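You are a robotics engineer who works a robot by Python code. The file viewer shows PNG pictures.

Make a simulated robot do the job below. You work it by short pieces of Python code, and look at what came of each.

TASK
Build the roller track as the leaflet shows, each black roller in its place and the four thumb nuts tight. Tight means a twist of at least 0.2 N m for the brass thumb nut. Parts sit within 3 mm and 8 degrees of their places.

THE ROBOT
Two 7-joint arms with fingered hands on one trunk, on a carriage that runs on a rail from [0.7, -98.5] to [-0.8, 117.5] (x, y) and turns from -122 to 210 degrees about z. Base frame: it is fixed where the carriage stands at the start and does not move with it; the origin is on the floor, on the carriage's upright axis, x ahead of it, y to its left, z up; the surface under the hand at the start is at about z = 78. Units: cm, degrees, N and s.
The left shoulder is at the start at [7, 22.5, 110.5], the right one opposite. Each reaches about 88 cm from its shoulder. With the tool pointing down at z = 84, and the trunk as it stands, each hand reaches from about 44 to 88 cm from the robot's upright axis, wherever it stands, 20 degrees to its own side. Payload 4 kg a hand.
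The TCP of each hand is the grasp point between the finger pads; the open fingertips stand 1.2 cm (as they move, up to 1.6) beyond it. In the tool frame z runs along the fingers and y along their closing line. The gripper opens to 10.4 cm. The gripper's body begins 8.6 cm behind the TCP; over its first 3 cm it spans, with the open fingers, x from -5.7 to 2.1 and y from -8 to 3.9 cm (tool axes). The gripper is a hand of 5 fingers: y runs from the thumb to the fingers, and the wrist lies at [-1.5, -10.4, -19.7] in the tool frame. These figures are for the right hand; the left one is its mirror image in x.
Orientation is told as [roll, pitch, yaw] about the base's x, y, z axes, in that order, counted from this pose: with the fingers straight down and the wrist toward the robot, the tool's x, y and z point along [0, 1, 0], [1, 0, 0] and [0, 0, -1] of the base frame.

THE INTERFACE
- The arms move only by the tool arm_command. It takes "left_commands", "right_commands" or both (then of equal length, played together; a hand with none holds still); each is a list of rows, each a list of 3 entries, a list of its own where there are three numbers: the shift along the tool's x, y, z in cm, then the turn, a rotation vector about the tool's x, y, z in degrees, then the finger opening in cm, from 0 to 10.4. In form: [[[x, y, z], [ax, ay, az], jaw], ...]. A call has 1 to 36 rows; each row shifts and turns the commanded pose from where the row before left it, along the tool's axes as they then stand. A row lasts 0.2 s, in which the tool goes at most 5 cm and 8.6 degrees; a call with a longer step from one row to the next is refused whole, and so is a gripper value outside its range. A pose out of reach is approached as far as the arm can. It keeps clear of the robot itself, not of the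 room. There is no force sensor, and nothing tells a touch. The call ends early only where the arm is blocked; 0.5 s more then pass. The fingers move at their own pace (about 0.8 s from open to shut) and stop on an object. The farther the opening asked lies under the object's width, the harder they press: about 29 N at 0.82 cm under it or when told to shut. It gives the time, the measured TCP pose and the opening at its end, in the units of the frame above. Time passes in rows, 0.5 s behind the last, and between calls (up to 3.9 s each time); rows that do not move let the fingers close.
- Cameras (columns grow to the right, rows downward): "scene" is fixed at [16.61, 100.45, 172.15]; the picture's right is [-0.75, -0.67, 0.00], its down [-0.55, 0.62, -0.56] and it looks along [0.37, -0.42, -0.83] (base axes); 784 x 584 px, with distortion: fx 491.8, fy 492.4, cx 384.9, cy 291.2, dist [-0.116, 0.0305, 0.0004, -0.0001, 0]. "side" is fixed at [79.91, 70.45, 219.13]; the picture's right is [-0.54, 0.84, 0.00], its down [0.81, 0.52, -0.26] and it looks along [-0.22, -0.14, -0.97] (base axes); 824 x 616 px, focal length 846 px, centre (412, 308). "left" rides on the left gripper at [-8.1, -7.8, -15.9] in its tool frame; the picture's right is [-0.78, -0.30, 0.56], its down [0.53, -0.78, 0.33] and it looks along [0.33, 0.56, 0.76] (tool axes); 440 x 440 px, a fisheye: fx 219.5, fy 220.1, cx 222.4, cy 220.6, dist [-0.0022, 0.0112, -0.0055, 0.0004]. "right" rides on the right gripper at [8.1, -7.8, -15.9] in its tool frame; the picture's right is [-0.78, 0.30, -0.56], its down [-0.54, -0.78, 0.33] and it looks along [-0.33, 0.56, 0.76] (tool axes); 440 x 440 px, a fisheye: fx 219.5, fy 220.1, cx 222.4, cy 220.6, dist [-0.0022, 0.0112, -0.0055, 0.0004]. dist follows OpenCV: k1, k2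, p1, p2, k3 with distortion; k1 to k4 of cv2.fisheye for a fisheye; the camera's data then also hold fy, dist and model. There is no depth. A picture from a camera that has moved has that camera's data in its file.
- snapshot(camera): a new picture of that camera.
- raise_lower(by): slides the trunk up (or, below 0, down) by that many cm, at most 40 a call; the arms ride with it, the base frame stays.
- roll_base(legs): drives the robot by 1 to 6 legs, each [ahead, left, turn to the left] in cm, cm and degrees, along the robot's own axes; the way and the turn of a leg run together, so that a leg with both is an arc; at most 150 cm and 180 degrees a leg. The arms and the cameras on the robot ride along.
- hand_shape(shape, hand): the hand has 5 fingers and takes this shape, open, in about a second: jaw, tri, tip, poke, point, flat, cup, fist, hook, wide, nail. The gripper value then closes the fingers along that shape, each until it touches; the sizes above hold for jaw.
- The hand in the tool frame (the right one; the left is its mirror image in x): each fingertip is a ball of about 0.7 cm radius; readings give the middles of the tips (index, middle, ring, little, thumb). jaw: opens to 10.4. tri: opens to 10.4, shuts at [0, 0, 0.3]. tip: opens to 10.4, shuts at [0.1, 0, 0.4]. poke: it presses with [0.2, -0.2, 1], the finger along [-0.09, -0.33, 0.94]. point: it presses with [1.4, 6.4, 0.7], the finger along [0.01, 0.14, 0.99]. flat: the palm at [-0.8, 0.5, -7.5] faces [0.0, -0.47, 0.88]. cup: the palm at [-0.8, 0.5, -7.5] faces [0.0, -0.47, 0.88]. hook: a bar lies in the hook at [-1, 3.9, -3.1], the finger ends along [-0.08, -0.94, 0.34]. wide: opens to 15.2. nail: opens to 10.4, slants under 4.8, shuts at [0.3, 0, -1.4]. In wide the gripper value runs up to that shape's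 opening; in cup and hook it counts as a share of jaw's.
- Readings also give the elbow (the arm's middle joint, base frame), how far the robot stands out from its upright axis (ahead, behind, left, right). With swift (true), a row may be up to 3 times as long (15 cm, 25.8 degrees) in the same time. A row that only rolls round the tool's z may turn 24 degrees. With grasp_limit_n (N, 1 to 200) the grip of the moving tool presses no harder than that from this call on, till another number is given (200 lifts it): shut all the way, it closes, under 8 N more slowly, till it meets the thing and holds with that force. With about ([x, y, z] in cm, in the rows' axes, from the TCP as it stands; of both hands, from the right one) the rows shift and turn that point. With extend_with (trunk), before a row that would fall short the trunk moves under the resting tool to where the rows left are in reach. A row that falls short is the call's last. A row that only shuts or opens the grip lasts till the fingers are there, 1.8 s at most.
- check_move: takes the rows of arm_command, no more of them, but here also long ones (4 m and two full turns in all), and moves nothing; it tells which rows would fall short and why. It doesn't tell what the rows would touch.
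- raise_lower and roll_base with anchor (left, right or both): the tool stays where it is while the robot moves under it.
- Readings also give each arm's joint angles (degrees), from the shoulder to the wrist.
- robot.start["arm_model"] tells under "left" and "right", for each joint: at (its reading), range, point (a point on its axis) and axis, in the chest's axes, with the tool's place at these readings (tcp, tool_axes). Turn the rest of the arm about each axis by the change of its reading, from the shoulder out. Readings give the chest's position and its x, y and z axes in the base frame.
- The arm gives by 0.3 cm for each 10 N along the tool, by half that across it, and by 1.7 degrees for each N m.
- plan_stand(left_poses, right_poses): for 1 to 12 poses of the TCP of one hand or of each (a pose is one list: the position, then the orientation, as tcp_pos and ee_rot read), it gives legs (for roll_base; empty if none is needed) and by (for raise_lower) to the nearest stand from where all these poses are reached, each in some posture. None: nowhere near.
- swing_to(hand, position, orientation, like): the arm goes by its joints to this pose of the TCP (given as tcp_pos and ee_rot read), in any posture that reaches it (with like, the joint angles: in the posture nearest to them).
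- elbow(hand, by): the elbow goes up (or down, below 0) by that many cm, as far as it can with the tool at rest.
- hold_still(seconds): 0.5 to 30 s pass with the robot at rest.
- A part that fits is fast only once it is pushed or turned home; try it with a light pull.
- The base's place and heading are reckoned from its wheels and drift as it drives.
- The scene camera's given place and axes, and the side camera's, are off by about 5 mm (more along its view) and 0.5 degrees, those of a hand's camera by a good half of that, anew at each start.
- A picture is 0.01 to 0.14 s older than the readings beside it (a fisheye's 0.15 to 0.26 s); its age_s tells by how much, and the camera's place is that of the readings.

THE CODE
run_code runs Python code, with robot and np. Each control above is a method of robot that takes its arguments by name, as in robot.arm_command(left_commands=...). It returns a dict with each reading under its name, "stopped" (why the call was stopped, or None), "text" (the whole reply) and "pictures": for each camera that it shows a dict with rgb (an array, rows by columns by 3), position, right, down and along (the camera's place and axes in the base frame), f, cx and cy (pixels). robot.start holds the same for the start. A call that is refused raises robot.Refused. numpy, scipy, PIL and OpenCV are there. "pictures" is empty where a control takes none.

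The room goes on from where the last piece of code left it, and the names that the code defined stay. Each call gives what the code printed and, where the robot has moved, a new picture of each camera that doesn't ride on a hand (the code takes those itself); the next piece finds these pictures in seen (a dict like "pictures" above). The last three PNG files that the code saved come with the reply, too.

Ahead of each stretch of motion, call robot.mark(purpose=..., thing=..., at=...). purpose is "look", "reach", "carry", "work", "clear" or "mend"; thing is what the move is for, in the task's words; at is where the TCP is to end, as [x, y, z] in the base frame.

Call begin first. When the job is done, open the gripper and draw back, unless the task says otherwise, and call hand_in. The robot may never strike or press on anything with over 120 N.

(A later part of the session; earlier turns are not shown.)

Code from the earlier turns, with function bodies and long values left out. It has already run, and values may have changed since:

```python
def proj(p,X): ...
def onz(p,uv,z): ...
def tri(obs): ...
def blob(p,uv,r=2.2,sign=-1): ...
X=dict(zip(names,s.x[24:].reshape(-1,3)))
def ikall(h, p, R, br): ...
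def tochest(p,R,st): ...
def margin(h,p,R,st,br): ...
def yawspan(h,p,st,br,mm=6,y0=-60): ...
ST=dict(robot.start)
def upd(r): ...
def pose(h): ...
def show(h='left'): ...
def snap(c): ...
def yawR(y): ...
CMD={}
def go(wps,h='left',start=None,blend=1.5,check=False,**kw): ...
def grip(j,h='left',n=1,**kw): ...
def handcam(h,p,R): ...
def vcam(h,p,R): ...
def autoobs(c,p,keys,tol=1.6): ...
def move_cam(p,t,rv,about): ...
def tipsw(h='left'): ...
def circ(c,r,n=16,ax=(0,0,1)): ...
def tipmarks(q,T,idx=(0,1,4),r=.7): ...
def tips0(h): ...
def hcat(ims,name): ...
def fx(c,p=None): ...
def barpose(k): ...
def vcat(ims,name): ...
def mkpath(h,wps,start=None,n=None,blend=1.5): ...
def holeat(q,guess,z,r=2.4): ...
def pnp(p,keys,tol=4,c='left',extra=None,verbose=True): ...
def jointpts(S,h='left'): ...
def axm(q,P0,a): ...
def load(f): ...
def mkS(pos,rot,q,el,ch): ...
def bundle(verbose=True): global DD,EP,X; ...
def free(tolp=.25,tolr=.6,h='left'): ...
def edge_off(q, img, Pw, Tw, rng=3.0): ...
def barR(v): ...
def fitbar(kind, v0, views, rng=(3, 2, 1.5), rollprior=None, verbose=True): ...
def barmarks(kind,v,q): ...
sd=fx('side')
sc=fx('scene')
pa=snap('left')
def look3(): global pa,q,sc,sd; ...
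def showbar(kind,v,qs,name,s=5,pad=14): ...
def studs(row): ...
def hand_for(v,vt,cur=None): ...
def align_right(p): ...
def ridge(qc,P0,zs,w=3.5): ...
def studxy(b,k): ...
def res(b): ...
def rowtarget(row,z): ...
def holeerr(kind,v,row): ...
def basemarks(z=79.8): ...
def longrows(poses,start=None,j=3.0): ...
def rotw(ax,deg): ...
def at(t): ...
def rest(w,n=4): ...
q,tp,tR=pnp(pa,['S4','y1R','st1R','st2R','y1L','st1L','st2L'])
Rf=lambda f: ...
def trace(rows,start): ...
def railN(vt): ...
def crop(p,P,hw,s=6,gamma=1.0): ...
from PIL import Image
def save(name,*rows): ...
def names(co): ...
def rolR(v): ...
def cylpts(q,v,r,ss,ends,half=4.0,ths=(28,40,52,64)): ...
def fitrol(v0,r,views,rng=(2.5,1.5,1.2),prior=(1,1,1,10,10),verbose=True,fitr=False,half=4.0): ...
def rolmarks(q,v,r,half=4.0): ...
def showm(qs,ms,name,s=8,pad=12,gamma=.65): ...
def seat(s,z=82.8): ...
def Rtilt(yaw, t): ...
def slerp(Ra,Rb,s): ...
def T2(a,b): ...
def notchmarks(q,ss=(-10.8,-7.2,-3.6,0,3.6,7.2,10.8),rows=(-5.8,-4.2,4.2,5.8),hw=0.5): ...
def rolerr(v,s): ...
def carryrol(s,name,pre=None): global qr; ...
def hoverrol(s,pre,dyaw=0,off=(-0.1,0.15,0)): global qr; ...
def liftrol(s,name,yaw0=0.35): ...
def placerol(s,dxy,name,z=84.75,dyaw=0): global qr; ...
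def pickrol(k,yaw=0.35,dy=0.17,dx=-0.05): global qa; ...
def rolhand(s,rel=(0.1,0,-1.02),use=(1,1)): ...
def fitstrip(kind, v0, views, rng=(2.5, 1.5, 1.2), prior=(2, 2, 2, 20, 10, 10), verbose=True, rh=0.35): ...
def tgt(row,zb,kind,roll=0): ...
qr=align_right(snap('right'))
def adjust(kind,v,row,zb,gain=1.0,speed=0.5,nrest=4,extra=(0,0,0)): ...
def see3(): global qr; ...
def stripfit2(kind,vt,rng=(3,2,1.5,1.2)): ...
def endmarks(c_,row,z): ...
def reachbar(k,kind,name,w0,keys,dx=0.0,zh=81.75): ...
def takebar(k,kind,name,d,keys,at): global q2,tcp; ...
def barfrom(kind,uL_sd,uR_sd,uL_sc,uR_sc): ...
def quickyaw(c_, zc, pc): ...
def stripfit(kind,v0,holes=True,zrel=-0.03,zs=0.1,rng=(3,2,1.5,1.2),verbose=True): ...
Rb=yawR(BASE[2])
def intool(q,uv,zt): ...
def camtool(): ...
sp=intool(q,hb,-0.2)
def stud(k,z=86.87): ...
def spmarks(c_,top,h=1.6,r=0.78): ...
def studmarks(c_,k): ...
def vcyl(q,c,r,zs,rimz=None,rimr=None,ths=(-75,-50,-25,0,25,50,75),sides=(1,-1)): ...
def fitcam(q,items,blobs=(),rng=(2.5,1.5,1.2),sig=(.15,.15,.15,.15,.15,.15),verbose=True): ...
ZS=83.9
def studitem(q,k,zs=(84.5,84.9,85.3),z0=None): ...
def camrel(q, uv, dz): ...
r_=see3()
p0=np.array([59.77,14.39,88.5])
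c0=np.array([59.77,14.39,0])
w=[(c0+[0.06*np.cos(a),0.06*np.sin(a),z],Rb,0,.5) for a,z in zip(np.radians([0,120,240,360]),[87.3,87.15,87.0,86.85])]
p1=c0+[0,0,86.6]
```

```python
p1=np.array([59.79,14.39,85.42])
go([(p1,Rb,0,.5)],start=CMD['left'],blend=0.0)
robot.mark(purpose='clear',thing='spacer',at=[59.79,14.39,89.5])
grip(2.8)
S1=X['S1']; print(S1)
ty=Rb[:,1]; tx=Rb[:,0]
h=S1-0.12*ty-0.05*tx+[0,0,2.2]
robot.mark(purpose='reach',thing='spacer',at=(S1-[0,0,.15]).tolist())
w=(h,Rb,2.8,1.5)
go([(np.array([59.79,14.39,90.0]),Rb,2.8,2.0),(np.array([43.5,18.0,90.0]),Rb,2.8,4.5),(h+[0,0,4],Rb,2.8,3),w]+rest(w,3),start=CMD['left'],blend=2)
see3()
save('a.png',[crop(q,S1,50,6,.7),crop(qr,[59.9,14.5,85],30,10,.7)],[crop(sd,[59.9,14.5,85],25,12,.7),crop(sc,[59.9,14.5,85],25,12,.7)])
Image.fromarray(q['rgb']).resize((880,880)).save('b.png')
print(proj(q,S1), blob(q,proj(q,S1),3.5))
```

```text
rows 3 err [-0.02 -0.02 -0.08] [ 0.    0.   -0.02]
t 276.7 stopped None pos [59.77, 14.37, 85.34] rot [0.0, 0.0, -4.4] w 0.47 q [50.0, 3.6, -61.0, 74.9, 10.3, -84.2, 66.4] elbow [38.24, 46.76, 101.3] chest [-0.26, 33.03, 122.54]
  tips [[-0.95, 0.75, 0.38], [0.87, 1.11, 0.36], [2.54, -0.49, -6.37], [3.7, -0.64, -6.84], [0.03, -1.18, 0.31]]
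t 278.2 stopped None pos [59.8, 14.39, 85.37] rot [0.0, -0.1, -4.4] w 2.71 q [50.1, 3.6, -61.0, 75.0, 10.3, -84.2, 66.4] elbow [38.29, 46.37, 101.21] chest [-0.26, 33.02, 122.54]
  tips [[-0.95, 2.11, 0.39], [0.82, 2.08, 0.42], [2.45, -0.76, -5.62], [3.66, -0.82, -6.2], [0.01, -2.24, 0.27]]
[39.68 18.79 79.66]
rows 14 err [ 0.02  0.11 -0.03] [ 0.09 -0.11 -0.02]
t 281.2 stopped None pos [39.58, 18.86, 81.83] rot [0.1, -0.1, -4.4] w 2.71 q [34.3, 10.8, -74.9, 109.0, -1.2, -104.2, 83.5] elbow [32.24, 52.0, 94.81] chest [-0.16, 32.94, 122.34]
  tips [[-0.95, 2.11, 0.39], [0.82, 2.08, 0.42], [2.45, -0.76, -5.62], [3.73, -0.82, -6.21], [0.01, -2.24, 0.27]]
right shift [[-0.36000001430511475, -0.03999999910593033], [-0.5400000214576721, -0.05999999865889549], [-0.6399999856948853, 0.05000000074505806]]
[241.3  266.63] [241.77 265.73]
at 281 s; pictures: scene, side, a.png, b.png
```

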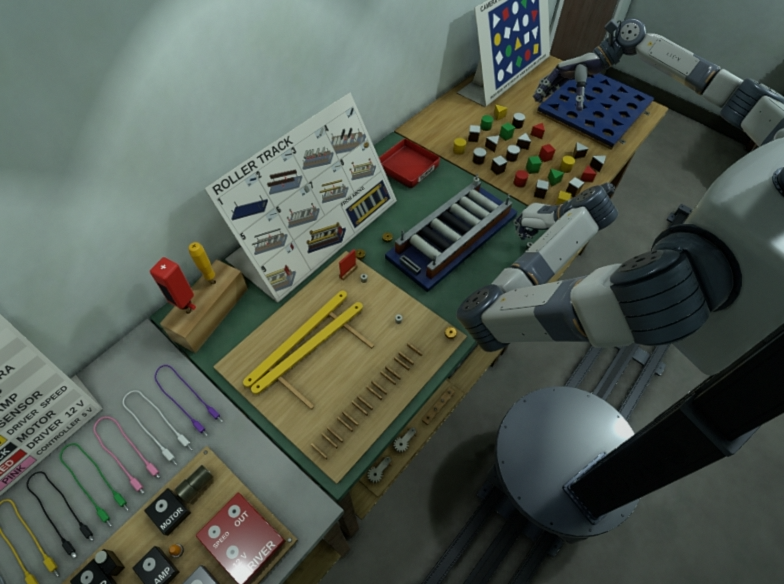

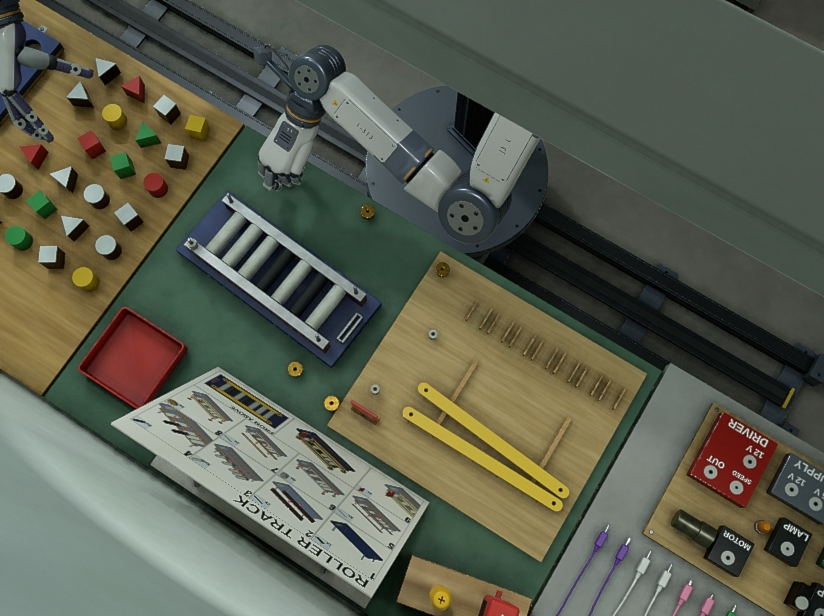

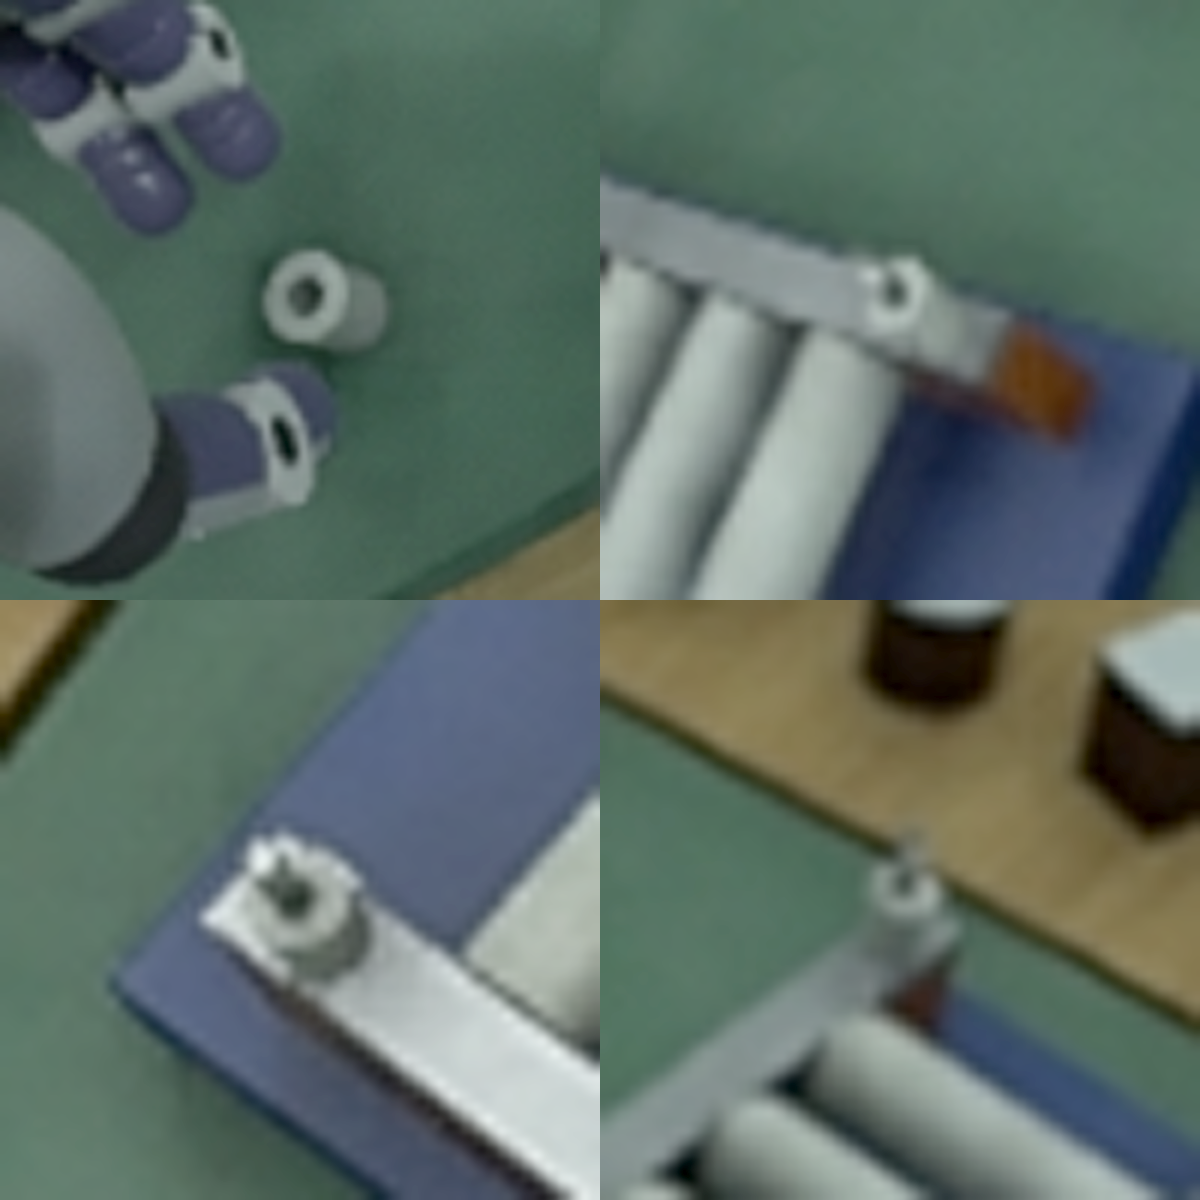

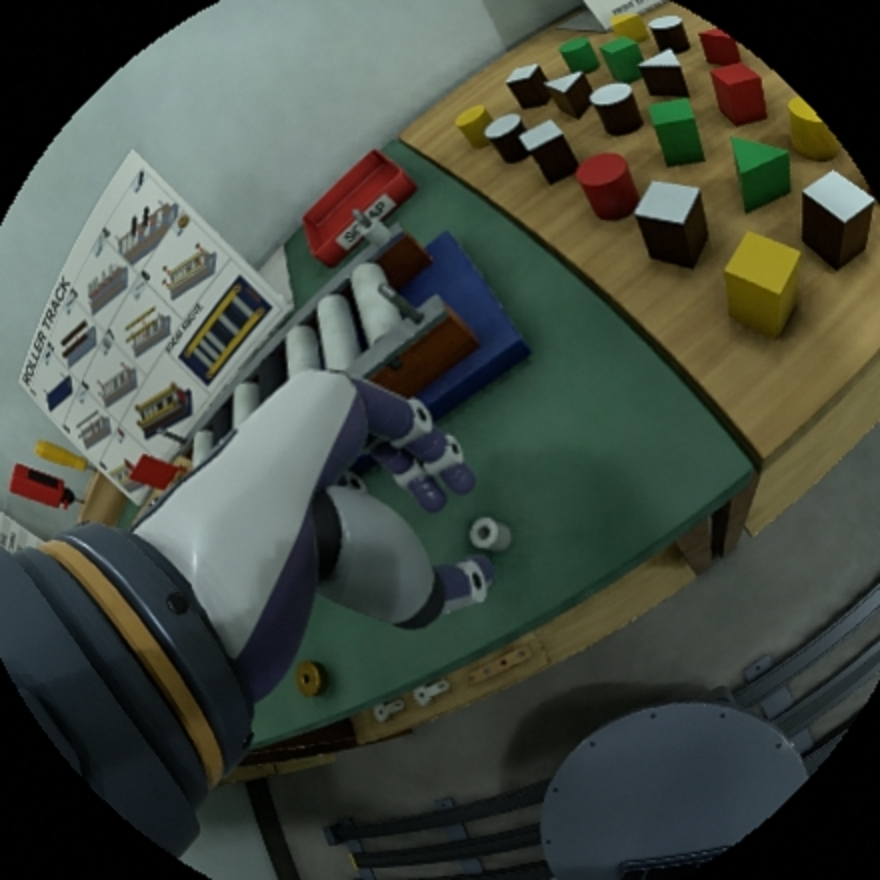

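```python
uv=blob(q,proj(q,S1),3.5)
print(onz(q,uv,S1[2]), onz(q,uv,79.6), pose('left')[0])
print('in tool', pose('left')[1].T@(onz(q,uv,S1[2])-pose('left')[0]))
q2,tcp,R_=pnp(pa,['N1','S1'])
```

```text
[39.74 18.7  79.66] [39.76 18.72 79.6 ] [39.58 18.86 81.83]
in tool [-0.15  0.17  2.17]
pnp ['N1', 'S1'] d [-0.06  0.07 -0.02 -0.05 -0.    0.1 ] res [0.1  0.09] tcp [39.52 18.93 81.81]
at 281 s; pictures: none, as the robot has not moved
```

```python
p=CMD['left'][0]+[0.04,-0.12,0]; p[2]=S1[2]-0.17
w=(p,Rb,2.8,1.0)
go([w],start=CMD['left'])
grip(0,n=2,grasp_limit_n=6)
look3(); a1=crop(q,pose('left')[0],40,7,.7); print(blob(q,(225.8,261.7),3.5))
save('a.png',[a1])
```

```text
rows 4 err [ 0.06  0.12 -0.03] [ 0.09 -0.11 -0.02]
t 282.4 stopped None pos [39.66, 18.75, 79.46] rot [0.1, -0.1, -4.4] w 2.71 q [32.8, 11.0, -75.8, 105.6, -2.6, -100.3, 84.3] elbow [31.47, 52.57, 94.24] chest [-0.17, 32.94, 122.34]
  tips [[-0.95, 2.11, 0.39], [0.82, 2.08, 0.42], [2.45, -0.76, -5.62], [3.73, -0.82, -6.21], [0.01, -2.24, 0.27]]
t 283.9 stopped None pos [39.67, 18.71, 79.48] rot [0.0, -0.1, -4.4] w 0.43 q [32.8, 10.9, -75.8, 105.6, -2.6, -100.3, 84.3] elbow [31.37, 52.24, 94.11] chest [-0.17, 32.94, 122.34]
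  tips [[-0.95, 0.91, 0.42], [0.93, 1.08, 0.45], [2.43, -0.64, -5.95], [3.61, -0.81, -6.54], [0.0, -1.06, 0.3]]
[225.83 260.84]
at 284 s; pictures: scene, side, a.png
```

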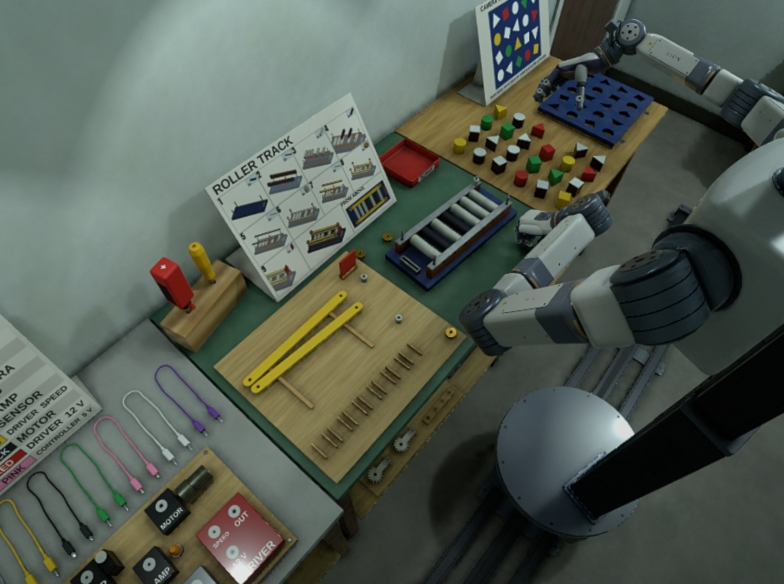

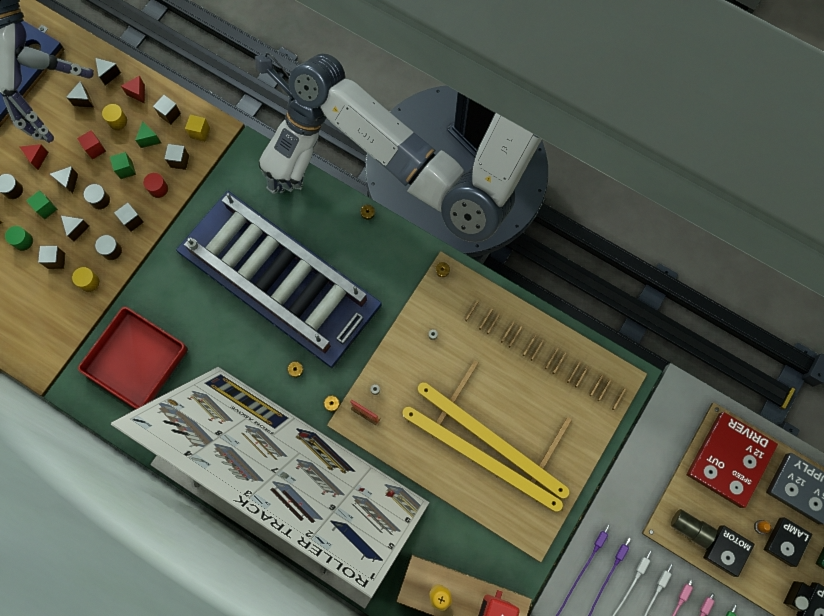

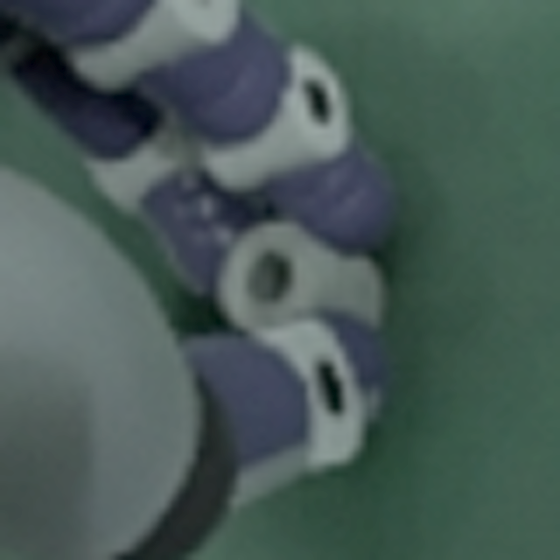

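```python
p0=CMD['left'][0]
h=stud('NR')+[-0.2,-0.07,0]; h[2]=88.75
robot.mark(purpose='carry',thing='spacer',at=[h[0],h[1],85.4])
w=(h,Rb,0,0.8)
go([(p0+[0,0,1.6],Rb,0,.8),(np.array([41.5,18.1,88.5]),Rb,0,2.5),(h+[-2,0.6,2],Rb,0,2.5),(h+[0,0,1.0],Rb,0,1.2),w]+rest(w,5),start=CMD['left'],blend=1.0)
see3()
def spcheck(k,others=()):
    uv=blob(q,(225.8,261.3),3.5)
    qq=fitcam(q,[studitem(q,kk) for kk in (k,)+tuple(others)])
    top=camrel(qq,uv,16.14)
    print('uv',uv,'top',top,'rel',(top-stud(k))[:2])
    return qq,top
qq,top=spcheck('NR')
ur=blob(qr,proj(qr,top),2.2); print('right',ur,proj(qr,top),(onz(qr,ur,top[2])-stud('NR'))[:2], tri([(qq,blob(q,(225.8,261.3),3.5)),(qr,ur)])[0]-stud('NR',0))
showm([qq,qr],[np.vstack([spmarks(c_,top),studmarks(c_,'NR')]) for c_ in (qq,qr)],'a.png',s=12)
```

```text
rows 14 err [ 0.15  0.23 -0.06] [ 0.09 -0.11 -0.02]
t 286.9 stopped None pos [49.97, 15.38, 88.69] rot [0.1, -0.1, -4.4] w 0.55 q [45.4, 5.7, -64.1, 96.6, 7.6, -101.2, 72.8] elbow [36.74, 48.04, 99.15] chest [-0.16, 32.94, 122.36]
  tips [[-0.95, 0.91, 0.42], [0.76, 1.09, 0.39], [2.46, -0.44, -6.51], [3.76, -0.6, -7.03], [0.0, -1.06, 0.3]]
right shift [[-0.3400000035762787, -0.03999999910593033], [-0.46000000834465027, -0.0], [-0.6299999952316284, 0.05999999865889549]]
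cam [-0.06  0.07 -0.01  0.01  0.01 -0.  ] [(11, 0.19)]
uv [225.91 260.52] top [50.13 15.25 88.89] rel [0.11 0.02]
right [ 94.79 266.6 ] [ 94.98 266.32] [0.05 0.05] [ 0.06 -0.02 88.97]
at 287 s; pictures: scene, side, a.png
```

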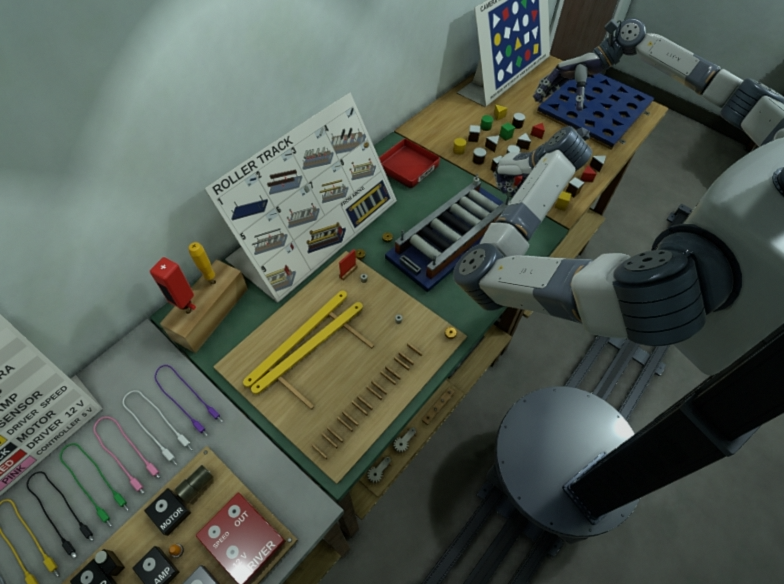

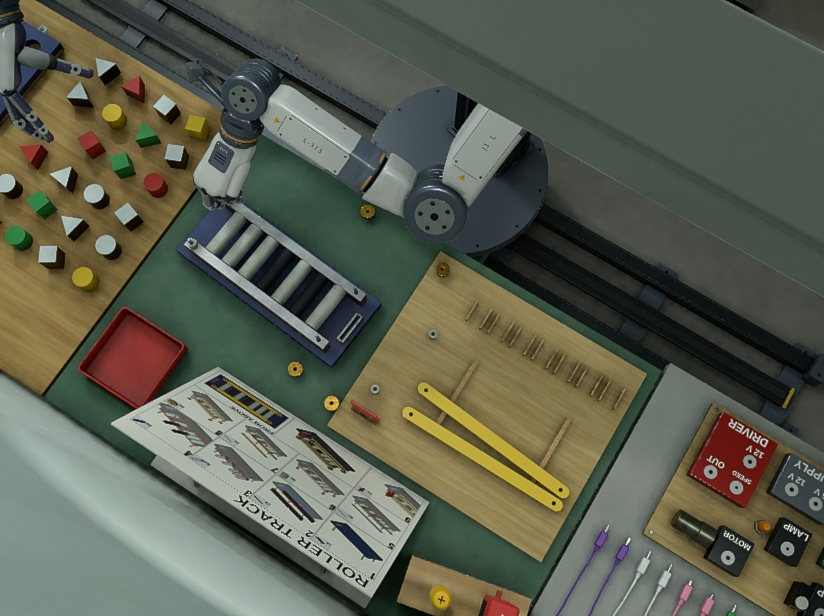

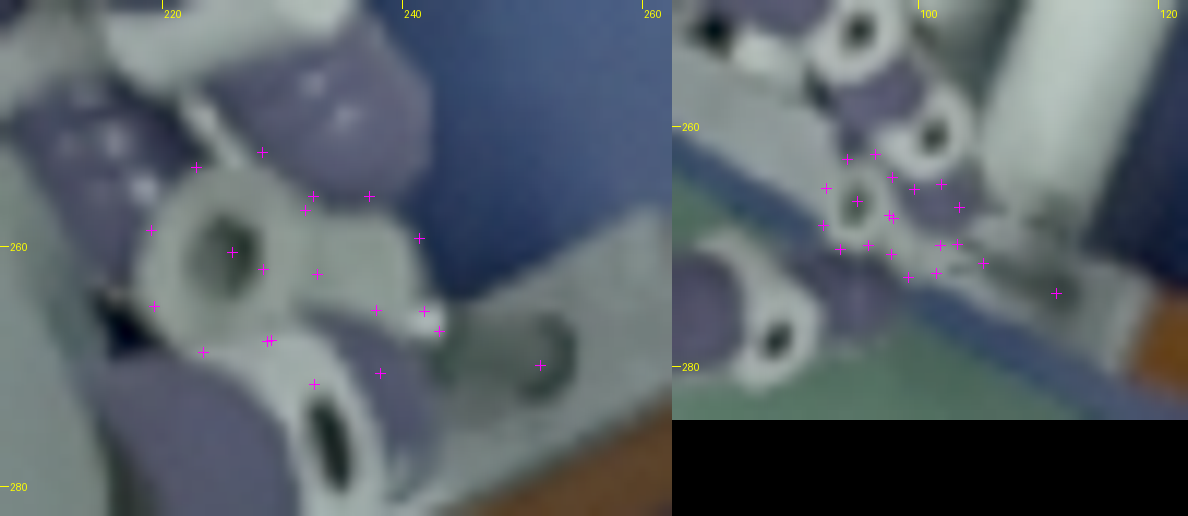

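```python
def spdown(d,R_):
    c0=CMD['left'][0]*[1,1,0]+[d[0],d[1],0]
    w=[(c0+[0,0,88.5],R_,0,.3),(c0+[0,0,87.5],R_,0,.35)]+[(c0+[0.06*np.cos(a),0.06*np.sin(a),z],R_,0,.2) for a,z in zip(np.radians([0,120,240,360]),[87.3,87.15,87.0,86.85])]
    p1=c0+[0,0,86.65]
    go(w+[(p1,R_,0,.3)]+rest((p1,R_,0),2),start=CMD['left'],blend=0.0)
    see3(); P=pose('left')[0]-[0,0,.6]
    save('a.png',[crop(q,P,40,7,.7),crop(qr,P,28,10,.7)])
    print(blob(q,(225.8,261.3),3.5))
spdown((-0.06,-0.01),Rb)
```

```text
rows 9 err [-0.02 -0.11  0.02] [-0.01 -0.1  -0.02]
t 288.9 stopped None pos [49.74, 15.03, 86.67] rot [0.0, -0.1, -4.4] w 0.57 q [44.6, 6.1, -65.8, 95.0, 7.1, -98.6, 74.3] elbow [36.28, 48.53, 98.75] chest [-0.17, 32.94, 122.37]
  tips [[-0.89, 1.02, 0.46], [0.79, 1.07, 0.43], [2.51, -0.4, -6.65], [3.68, -0.47, -7.09], [-0.11, -1.13, 0.36]]
right shift [[-0.3700000047683716, -0.03999999910593033], [-0.49000000953674316, 0.009999999776482582], [-0.6299999952316284, 0.07000000029802322]]
[224.83 260.85]
at 289 s; pictures: scene, side, a.png
```

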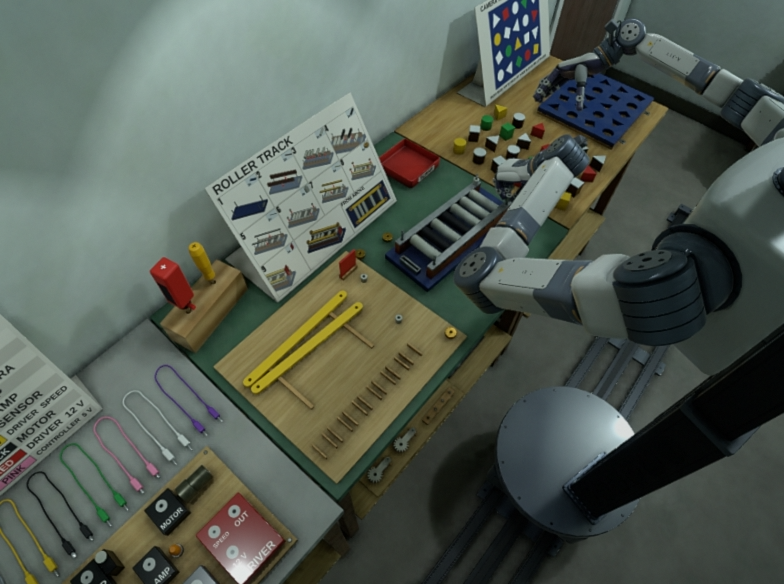

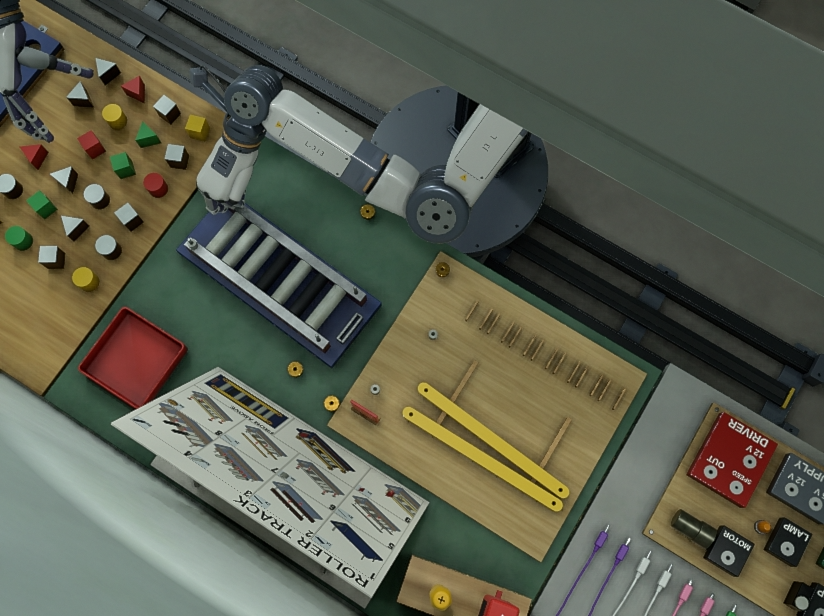

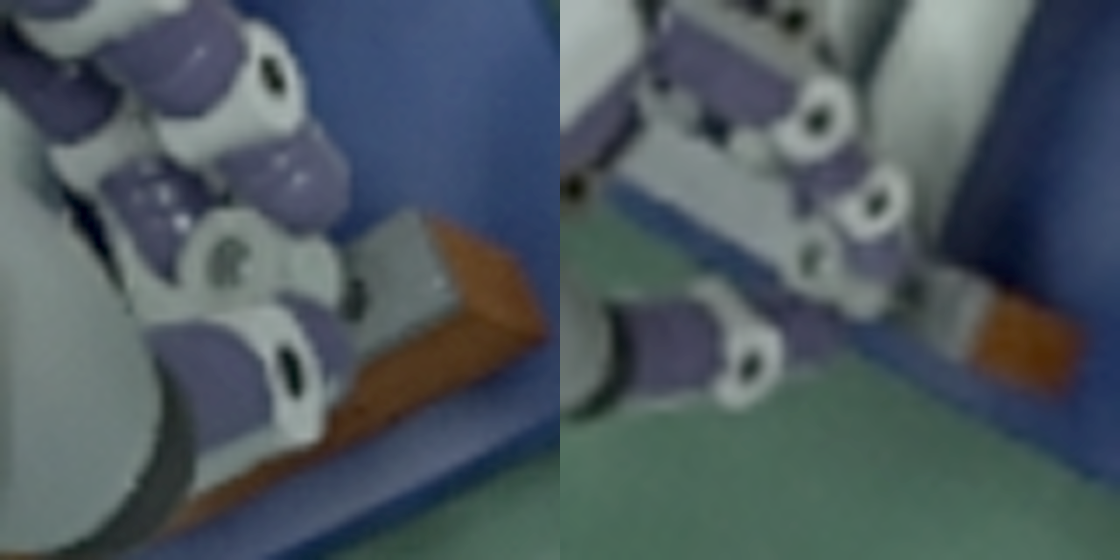

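```python
p1=CMD['left'][0]+[0.03,0.04,0]; p1[2]=85.42
S3=X['S3']; h=S3-0.12*ty+[0,0.08,2.2]; w=(h,Rb,2.8,1.5)
path=[(p1+[0,0,4.8],Rb,2.8,2.0),(np.array([50.2,51,90.5]),Rb,2.8,4.8),(h+[0,0,4],Rb,2.8,3),w]+rest(w,3)
go(path,start=(p1,Rb),blend=2,check=True)
go([(p1,Rb,0,.5)],start=CMD['left'],blend=0.0)
robot.mark(purpose='clear',thing='spacer',at=(p1+[0,0,4.8]).tolist())
grip(2.8)
robot.mark(purpose='reach',thing='spacer',at=(S3-[0,0,.15]).tolist())
go(path,start=CMD['left'],blend=2)
see3()
save('a.png',[crop(q,S3,50,6,.7),crop(qr,stud('NR',85),30,10,.7)],[crop(sd,stud('NR',85),25,12,.7),crop(sc,stud('NR',85),25,12,.7)])
uv=blob(q,proj(q,S3),3.5)
print(onz(q,uv,S3[2]), 'in tool', pose('left')[1].T@(onz(q,uv,S3[2])-pose('left')[0]))
```

```text
18 every row is in reach
left fingertips at the last pose, as now bent (base frame): [[51.1, 55.3, 83.2], [51.4, 57.1, 83.2], [50.0, 58.8, 90.2], [50.0, 60.0, 90.7], [49.1, 56.3, 83.3]]
rows 3 err [-0.04  0.08 -0.03] [ 0.09 -0.11 -0.02]
t 289.8 stopped None pos [49.75, 15.26, 85.39] rot [0.1, -0.1, -4.4] w 0.58 q [43.6, 6.2, -66.3, 93.9, 6.4, -96.9, 74.6] elbow [35.92, 48.6, 98.51] chest [-0.17, 32.94, 122.37]
  tips [[-0.89, 1.02, 0.46], [0.79, 1.07, 0.43], [2.51, -0.4, -6.65], [3.68, -0.47, -7.09], [-0.11, -1.13, 0.36]]
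t 291.3 stopped None pos [49.75, 15.27, 85.41] rot [0.0, -0.1, -4.4] w 2.68 q [43.6, 6.3, -66.3, 94.0, 6.4, -97.0, 74.6] elbow [35.92, 48.6, 98.51] chest [-0.17, 32.94, 122.37]
  tips [[-0.85, 2.12, 0.42], [0.84, 2.13, 0.41], [2.51, -0.6, -5.68], [3.57, -0.82, -6.17], [0.02, -2.16, 0.29]]
rows 18 err [ 0.13 -0.12  0.07] [-0.01 -0.1  -0.02]
t 295.1 stopped None pos [50.36, 56.26, 82.41] rot [0.0, -0.1, -4.4] w 2.68 q [8.8, 75.9, -43.0, 123.4, 20.7, -54.9, 73.5] elbow [23.51, 83.76, 113.53] chest [-0.22, 33.12, 122.63]
  tips [[-0.85, 2.12, 0.42], [0.84, 2.13, 0.41], [2.39, -0.65, -5.55], [3.57, -0.82, -6.17], [0.02, -2.16, 0.29]]
right shift [[-0.3499999940395355, -0.019999999552965164], [-0.5600000023841858, -0.05000000074505806], [-0.6499999761581421, 0.07000000029802322]]
[50.22 56.23 80.14] in tool [-0.04 -0.14  2.27]
at 295 s; pictures: scene, side, a.png
```

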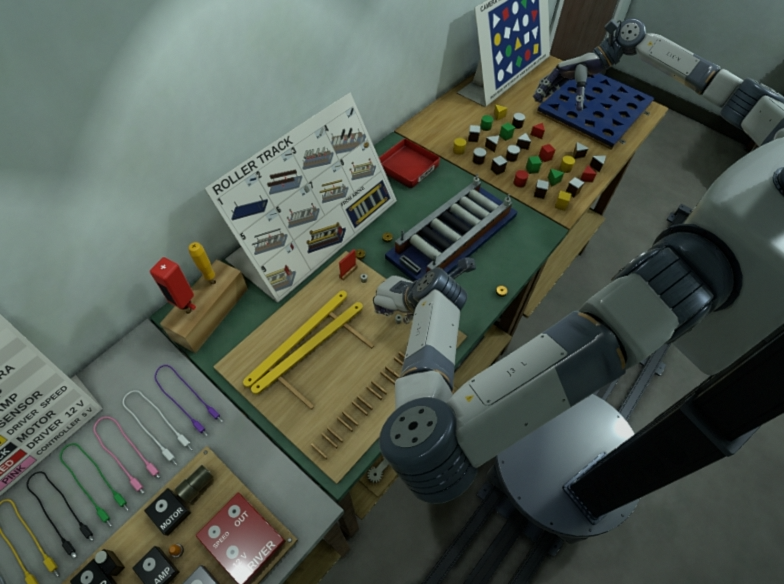

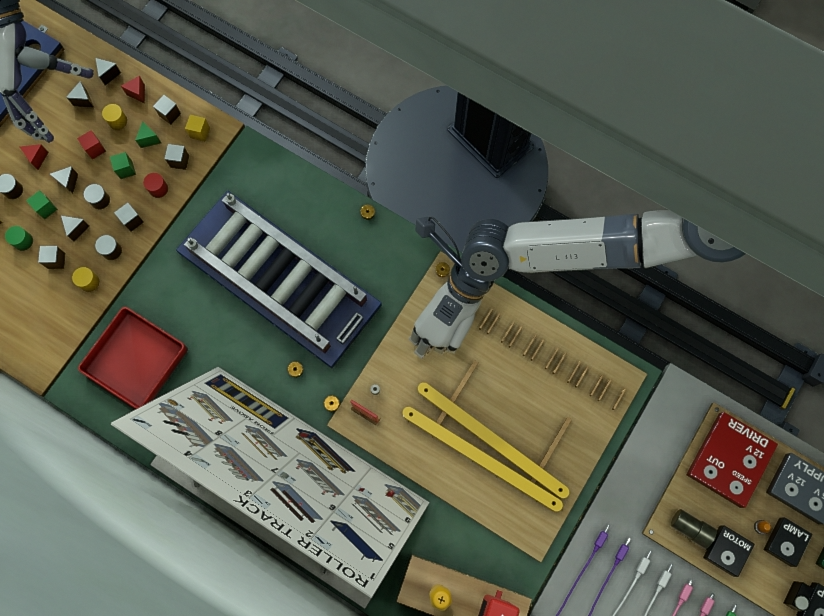

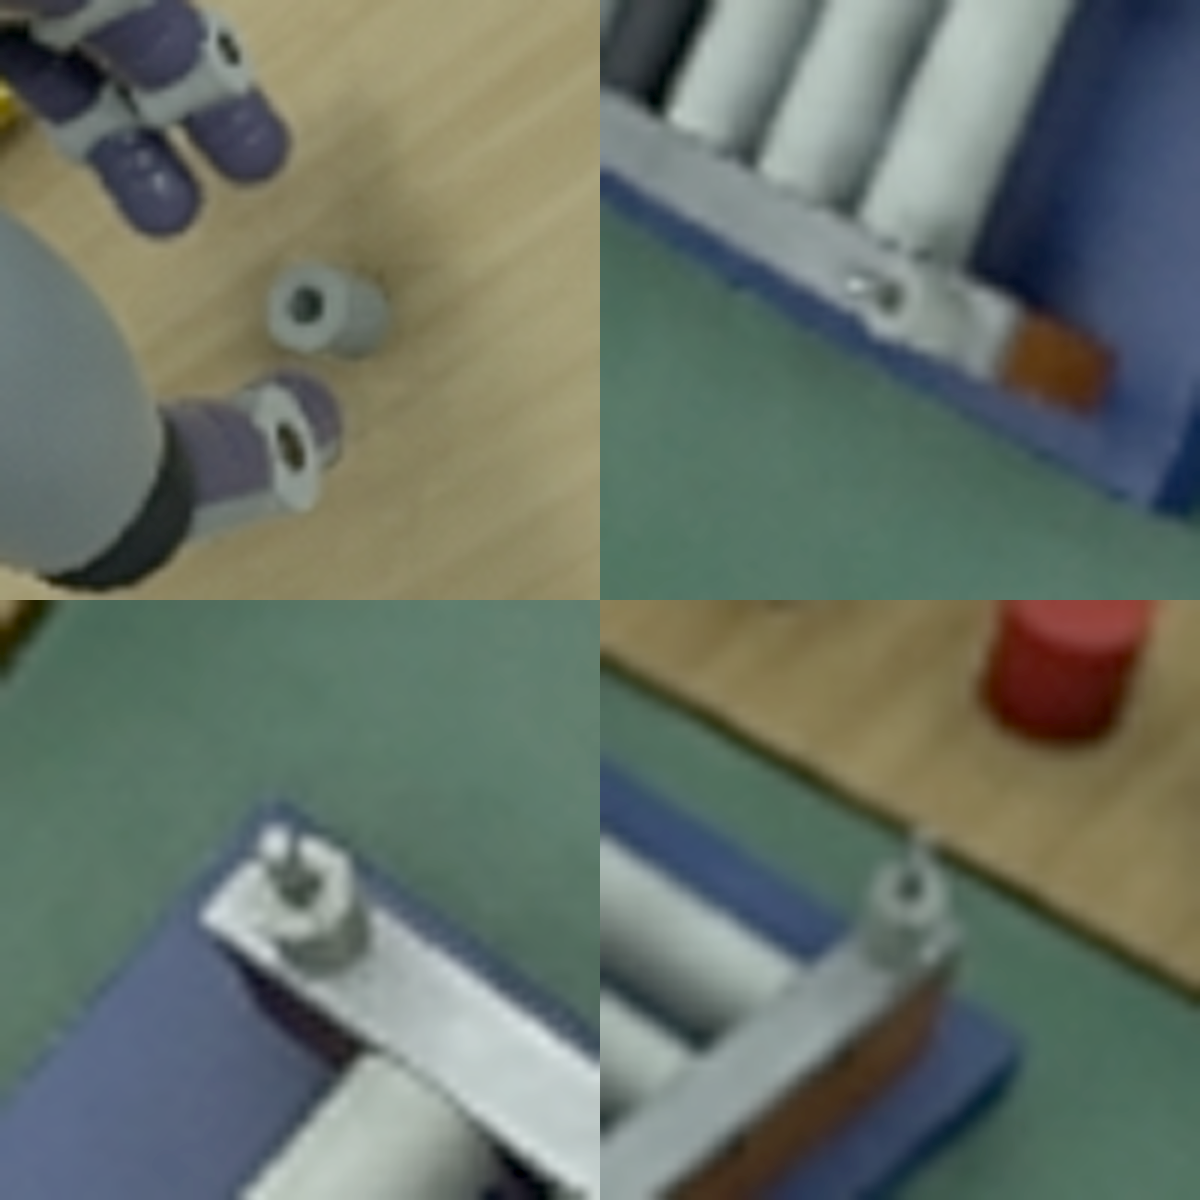

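```python
p=CMD['left'][0]+[-0.17,-0.04,0]; p[2]=S3[2]-0.2
go([(p,Rb,2.8,1.0)],start=CMD['left'])
grip(0,n=2,grasp_limit_n=6)
look3(); a1=crop(q,pose('left')[0],40,7,.7); uv=blob(q,(225.8,261.3),3.5); print(uv)
save('b.png',[a1])
if np.hypot(*(uv-[225.8,261]))<2.5 and ST['left_grip_width']>0.25:
    p0=CMD['left'][0]
    h=stud('NL')+[-0.22,-0.07,0]; h[2]=88.75
    robot.mark(purpose='carry',thing='spacer',at=[h[0],h[1],85.4])
    w=(h,Rb,0,0.8)
    go([(p0+[0,0,1.6],Rb,0,.8),(np.array([50.6,52,88.5]),Rb,0,2.5),(h+[-.3,2.2,2],Rb,0,2.5),(h+[0,0,1.0],Rb,0,1.2),w]+rest(w,5),start=CMD['left'],blend=1.0)
    see3()
    qq,top=spcheck('NL')
    ur=blob(qr,proj(qr,top),1.6); print('right',ur,proj(qr,top),(onz(qr,ur,top[2])-stud('NL'))[:2])
    showm([qq,qr,sc],[np.vstack([spmarks(c_,top),studmarks(c_,'NL')]) for c_ in (qq,qr,sc)],'a.png',s=12)
```

```text
rows 4 err [ 0.04 -0.02 -0.01] [ 0.09 -0.11 -0.02]
t 296.3 stopped None pos [50.1, 56.32, 79.93] rot [0.1, -0.1, -4.4] w 2.68 q [8.6, 73.8, -45.9, 120.5, 16.7, -53.0, 75.1] elbow [23.43, 83.48, 112.1] chest [-0.12, 33.05, 122.74]
  tips [[-0.85, 2.12, 0.42], [0.84, 2.13, 0.41], [2.39, -0.65, -5.55], [3.57, -0.82, -6.17], [0.02, -2.16, 0.29]]
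t 297.8 stopped None pos [50.11, 56.33, 79.97] rot [0.0, -0.1, -4.3] w 0.54 q [8.6, 73.8, -45.9, 120.6, 16.7, -53.0, 75.1] elbow [23.36, 83.03, 111.93] chest [-0.13, 33.05, 122.74]
  tips [[-0.9, 0.88, 0.39], [0.87, 1.02, 0.49], [2.47, -0.65, -6.02], [3.59, -0.63, -6.48], [-0.05, -1.11, 0.21]]
[225.2  259.58]
rows 15 err [ 0.04 -0.02  0.11] [-0.01 -0.1   0.08]
t 301.0 stopped None pos [51.9, 42.06, 88.86] rot [0.0, -0.1, -4.3] w 0.43 q [30.2, 50.6, -48.4, 126.0, 22.1, -86.7, 66.9] elbow [30.87, 74.02, 103.61] chest [-0.3, 33.09, 122.53]
  tips [[-0.87, 0.93, 0.56], [0.87, 1.02, 0.49], [2.59, -0.39, -6.48], [3.73, -0.56, -7.01], [-0.05, -1.11, 0.21]]
right shift [[-0.28999999165534973, 0.019999999552965164], [-0.46000000834465027, -0.05000000074505806], [-0.5299999713897705, 0.10999999940395355]]
cam [ 0.03 -0.03  0.   -0.   -0.   -0.  ] [(8, 0.02)]
uv [225.31 259.91] top [52.22 42.14 89.03] rel [ 0.14 -0.01]
right [ 38.03 230.83] [ 38.41 230.82] [0.09 0.22]
at 301 s; pictures: scene, side, b.png, a.png
```

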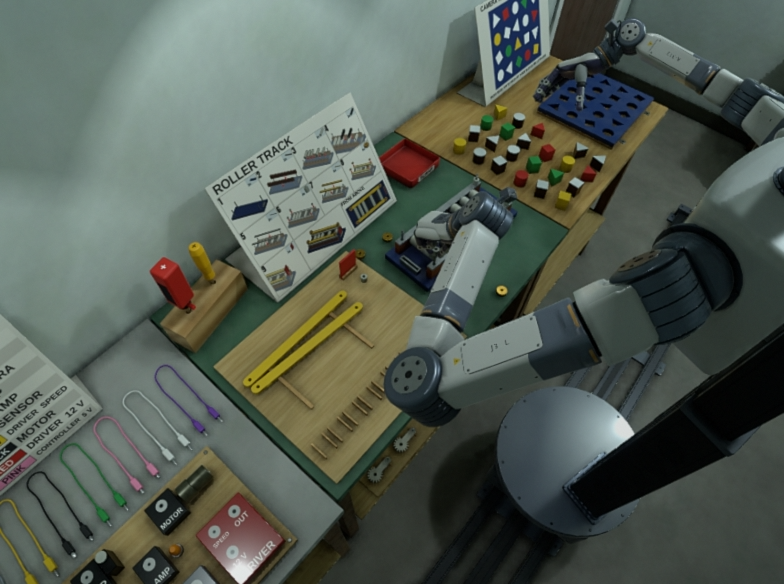

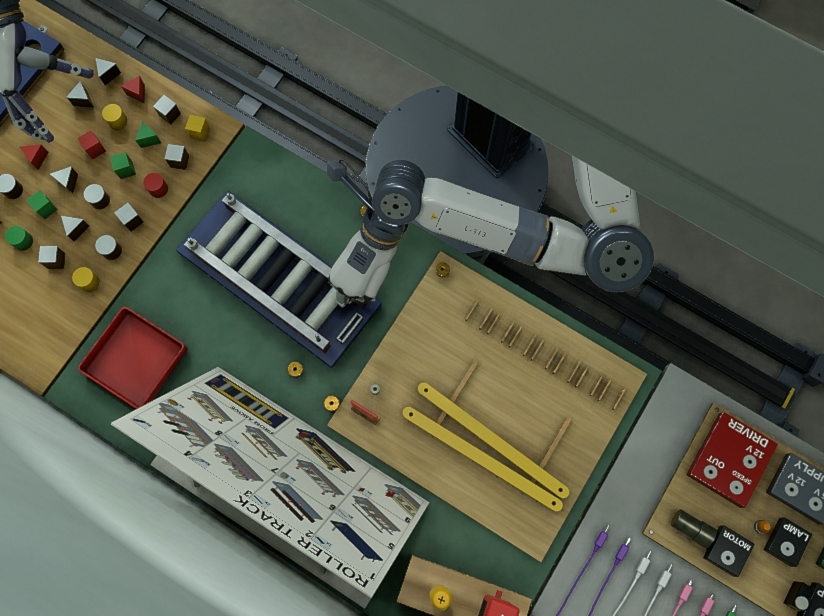

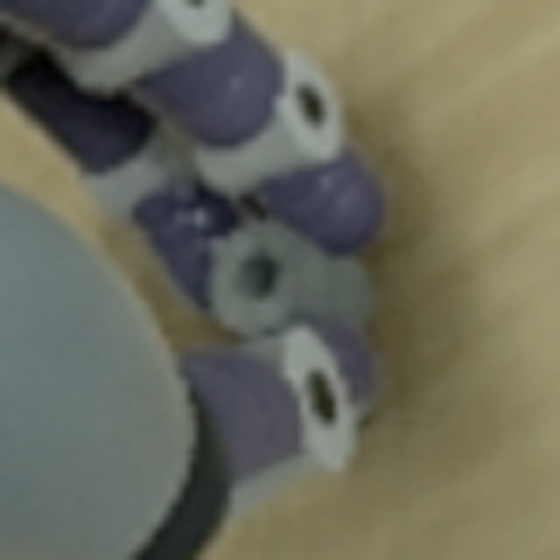

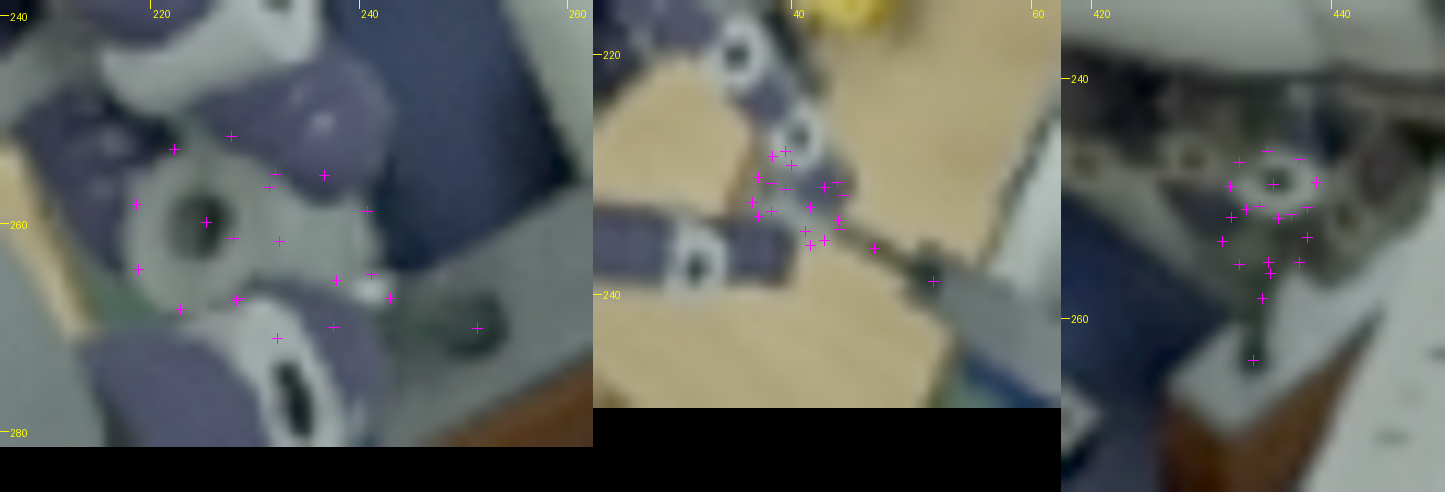

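```python
spdown((-0.10,0.0),Rb)
```

```text
rows 9 err [-0.05 -0.02  0.02] [-0.01 -0.1  -0.02]
t 303.1 stopped None pos [51.71, 42.06, 86.67] rot [0.0, -0.1, -4.4] w 0.48 q [28.0, 50.2, -49.4, 124.2, 19.5, -83.8, 67.4] elbow [30.0, 73.87, 103.1] chest [-0.3, 33.08, 122.53]
  tips [[-0.82, 0.8, 0.39], [0.87, 1.02, 0.49], [2.59, -0.39, -6.48], [3.73, -0.56, -7.01], [-0.05, -1.11, 0.21]]
right shift [[-0.33000001311302185, -0.09000000357627869], [-0.5600000023841858, -0.019999999552965164], [-0.6299999952316284, 0.03999999910593033]]
[223.8  260.94]
at 303 s; pictures: scene, side, a.png
```

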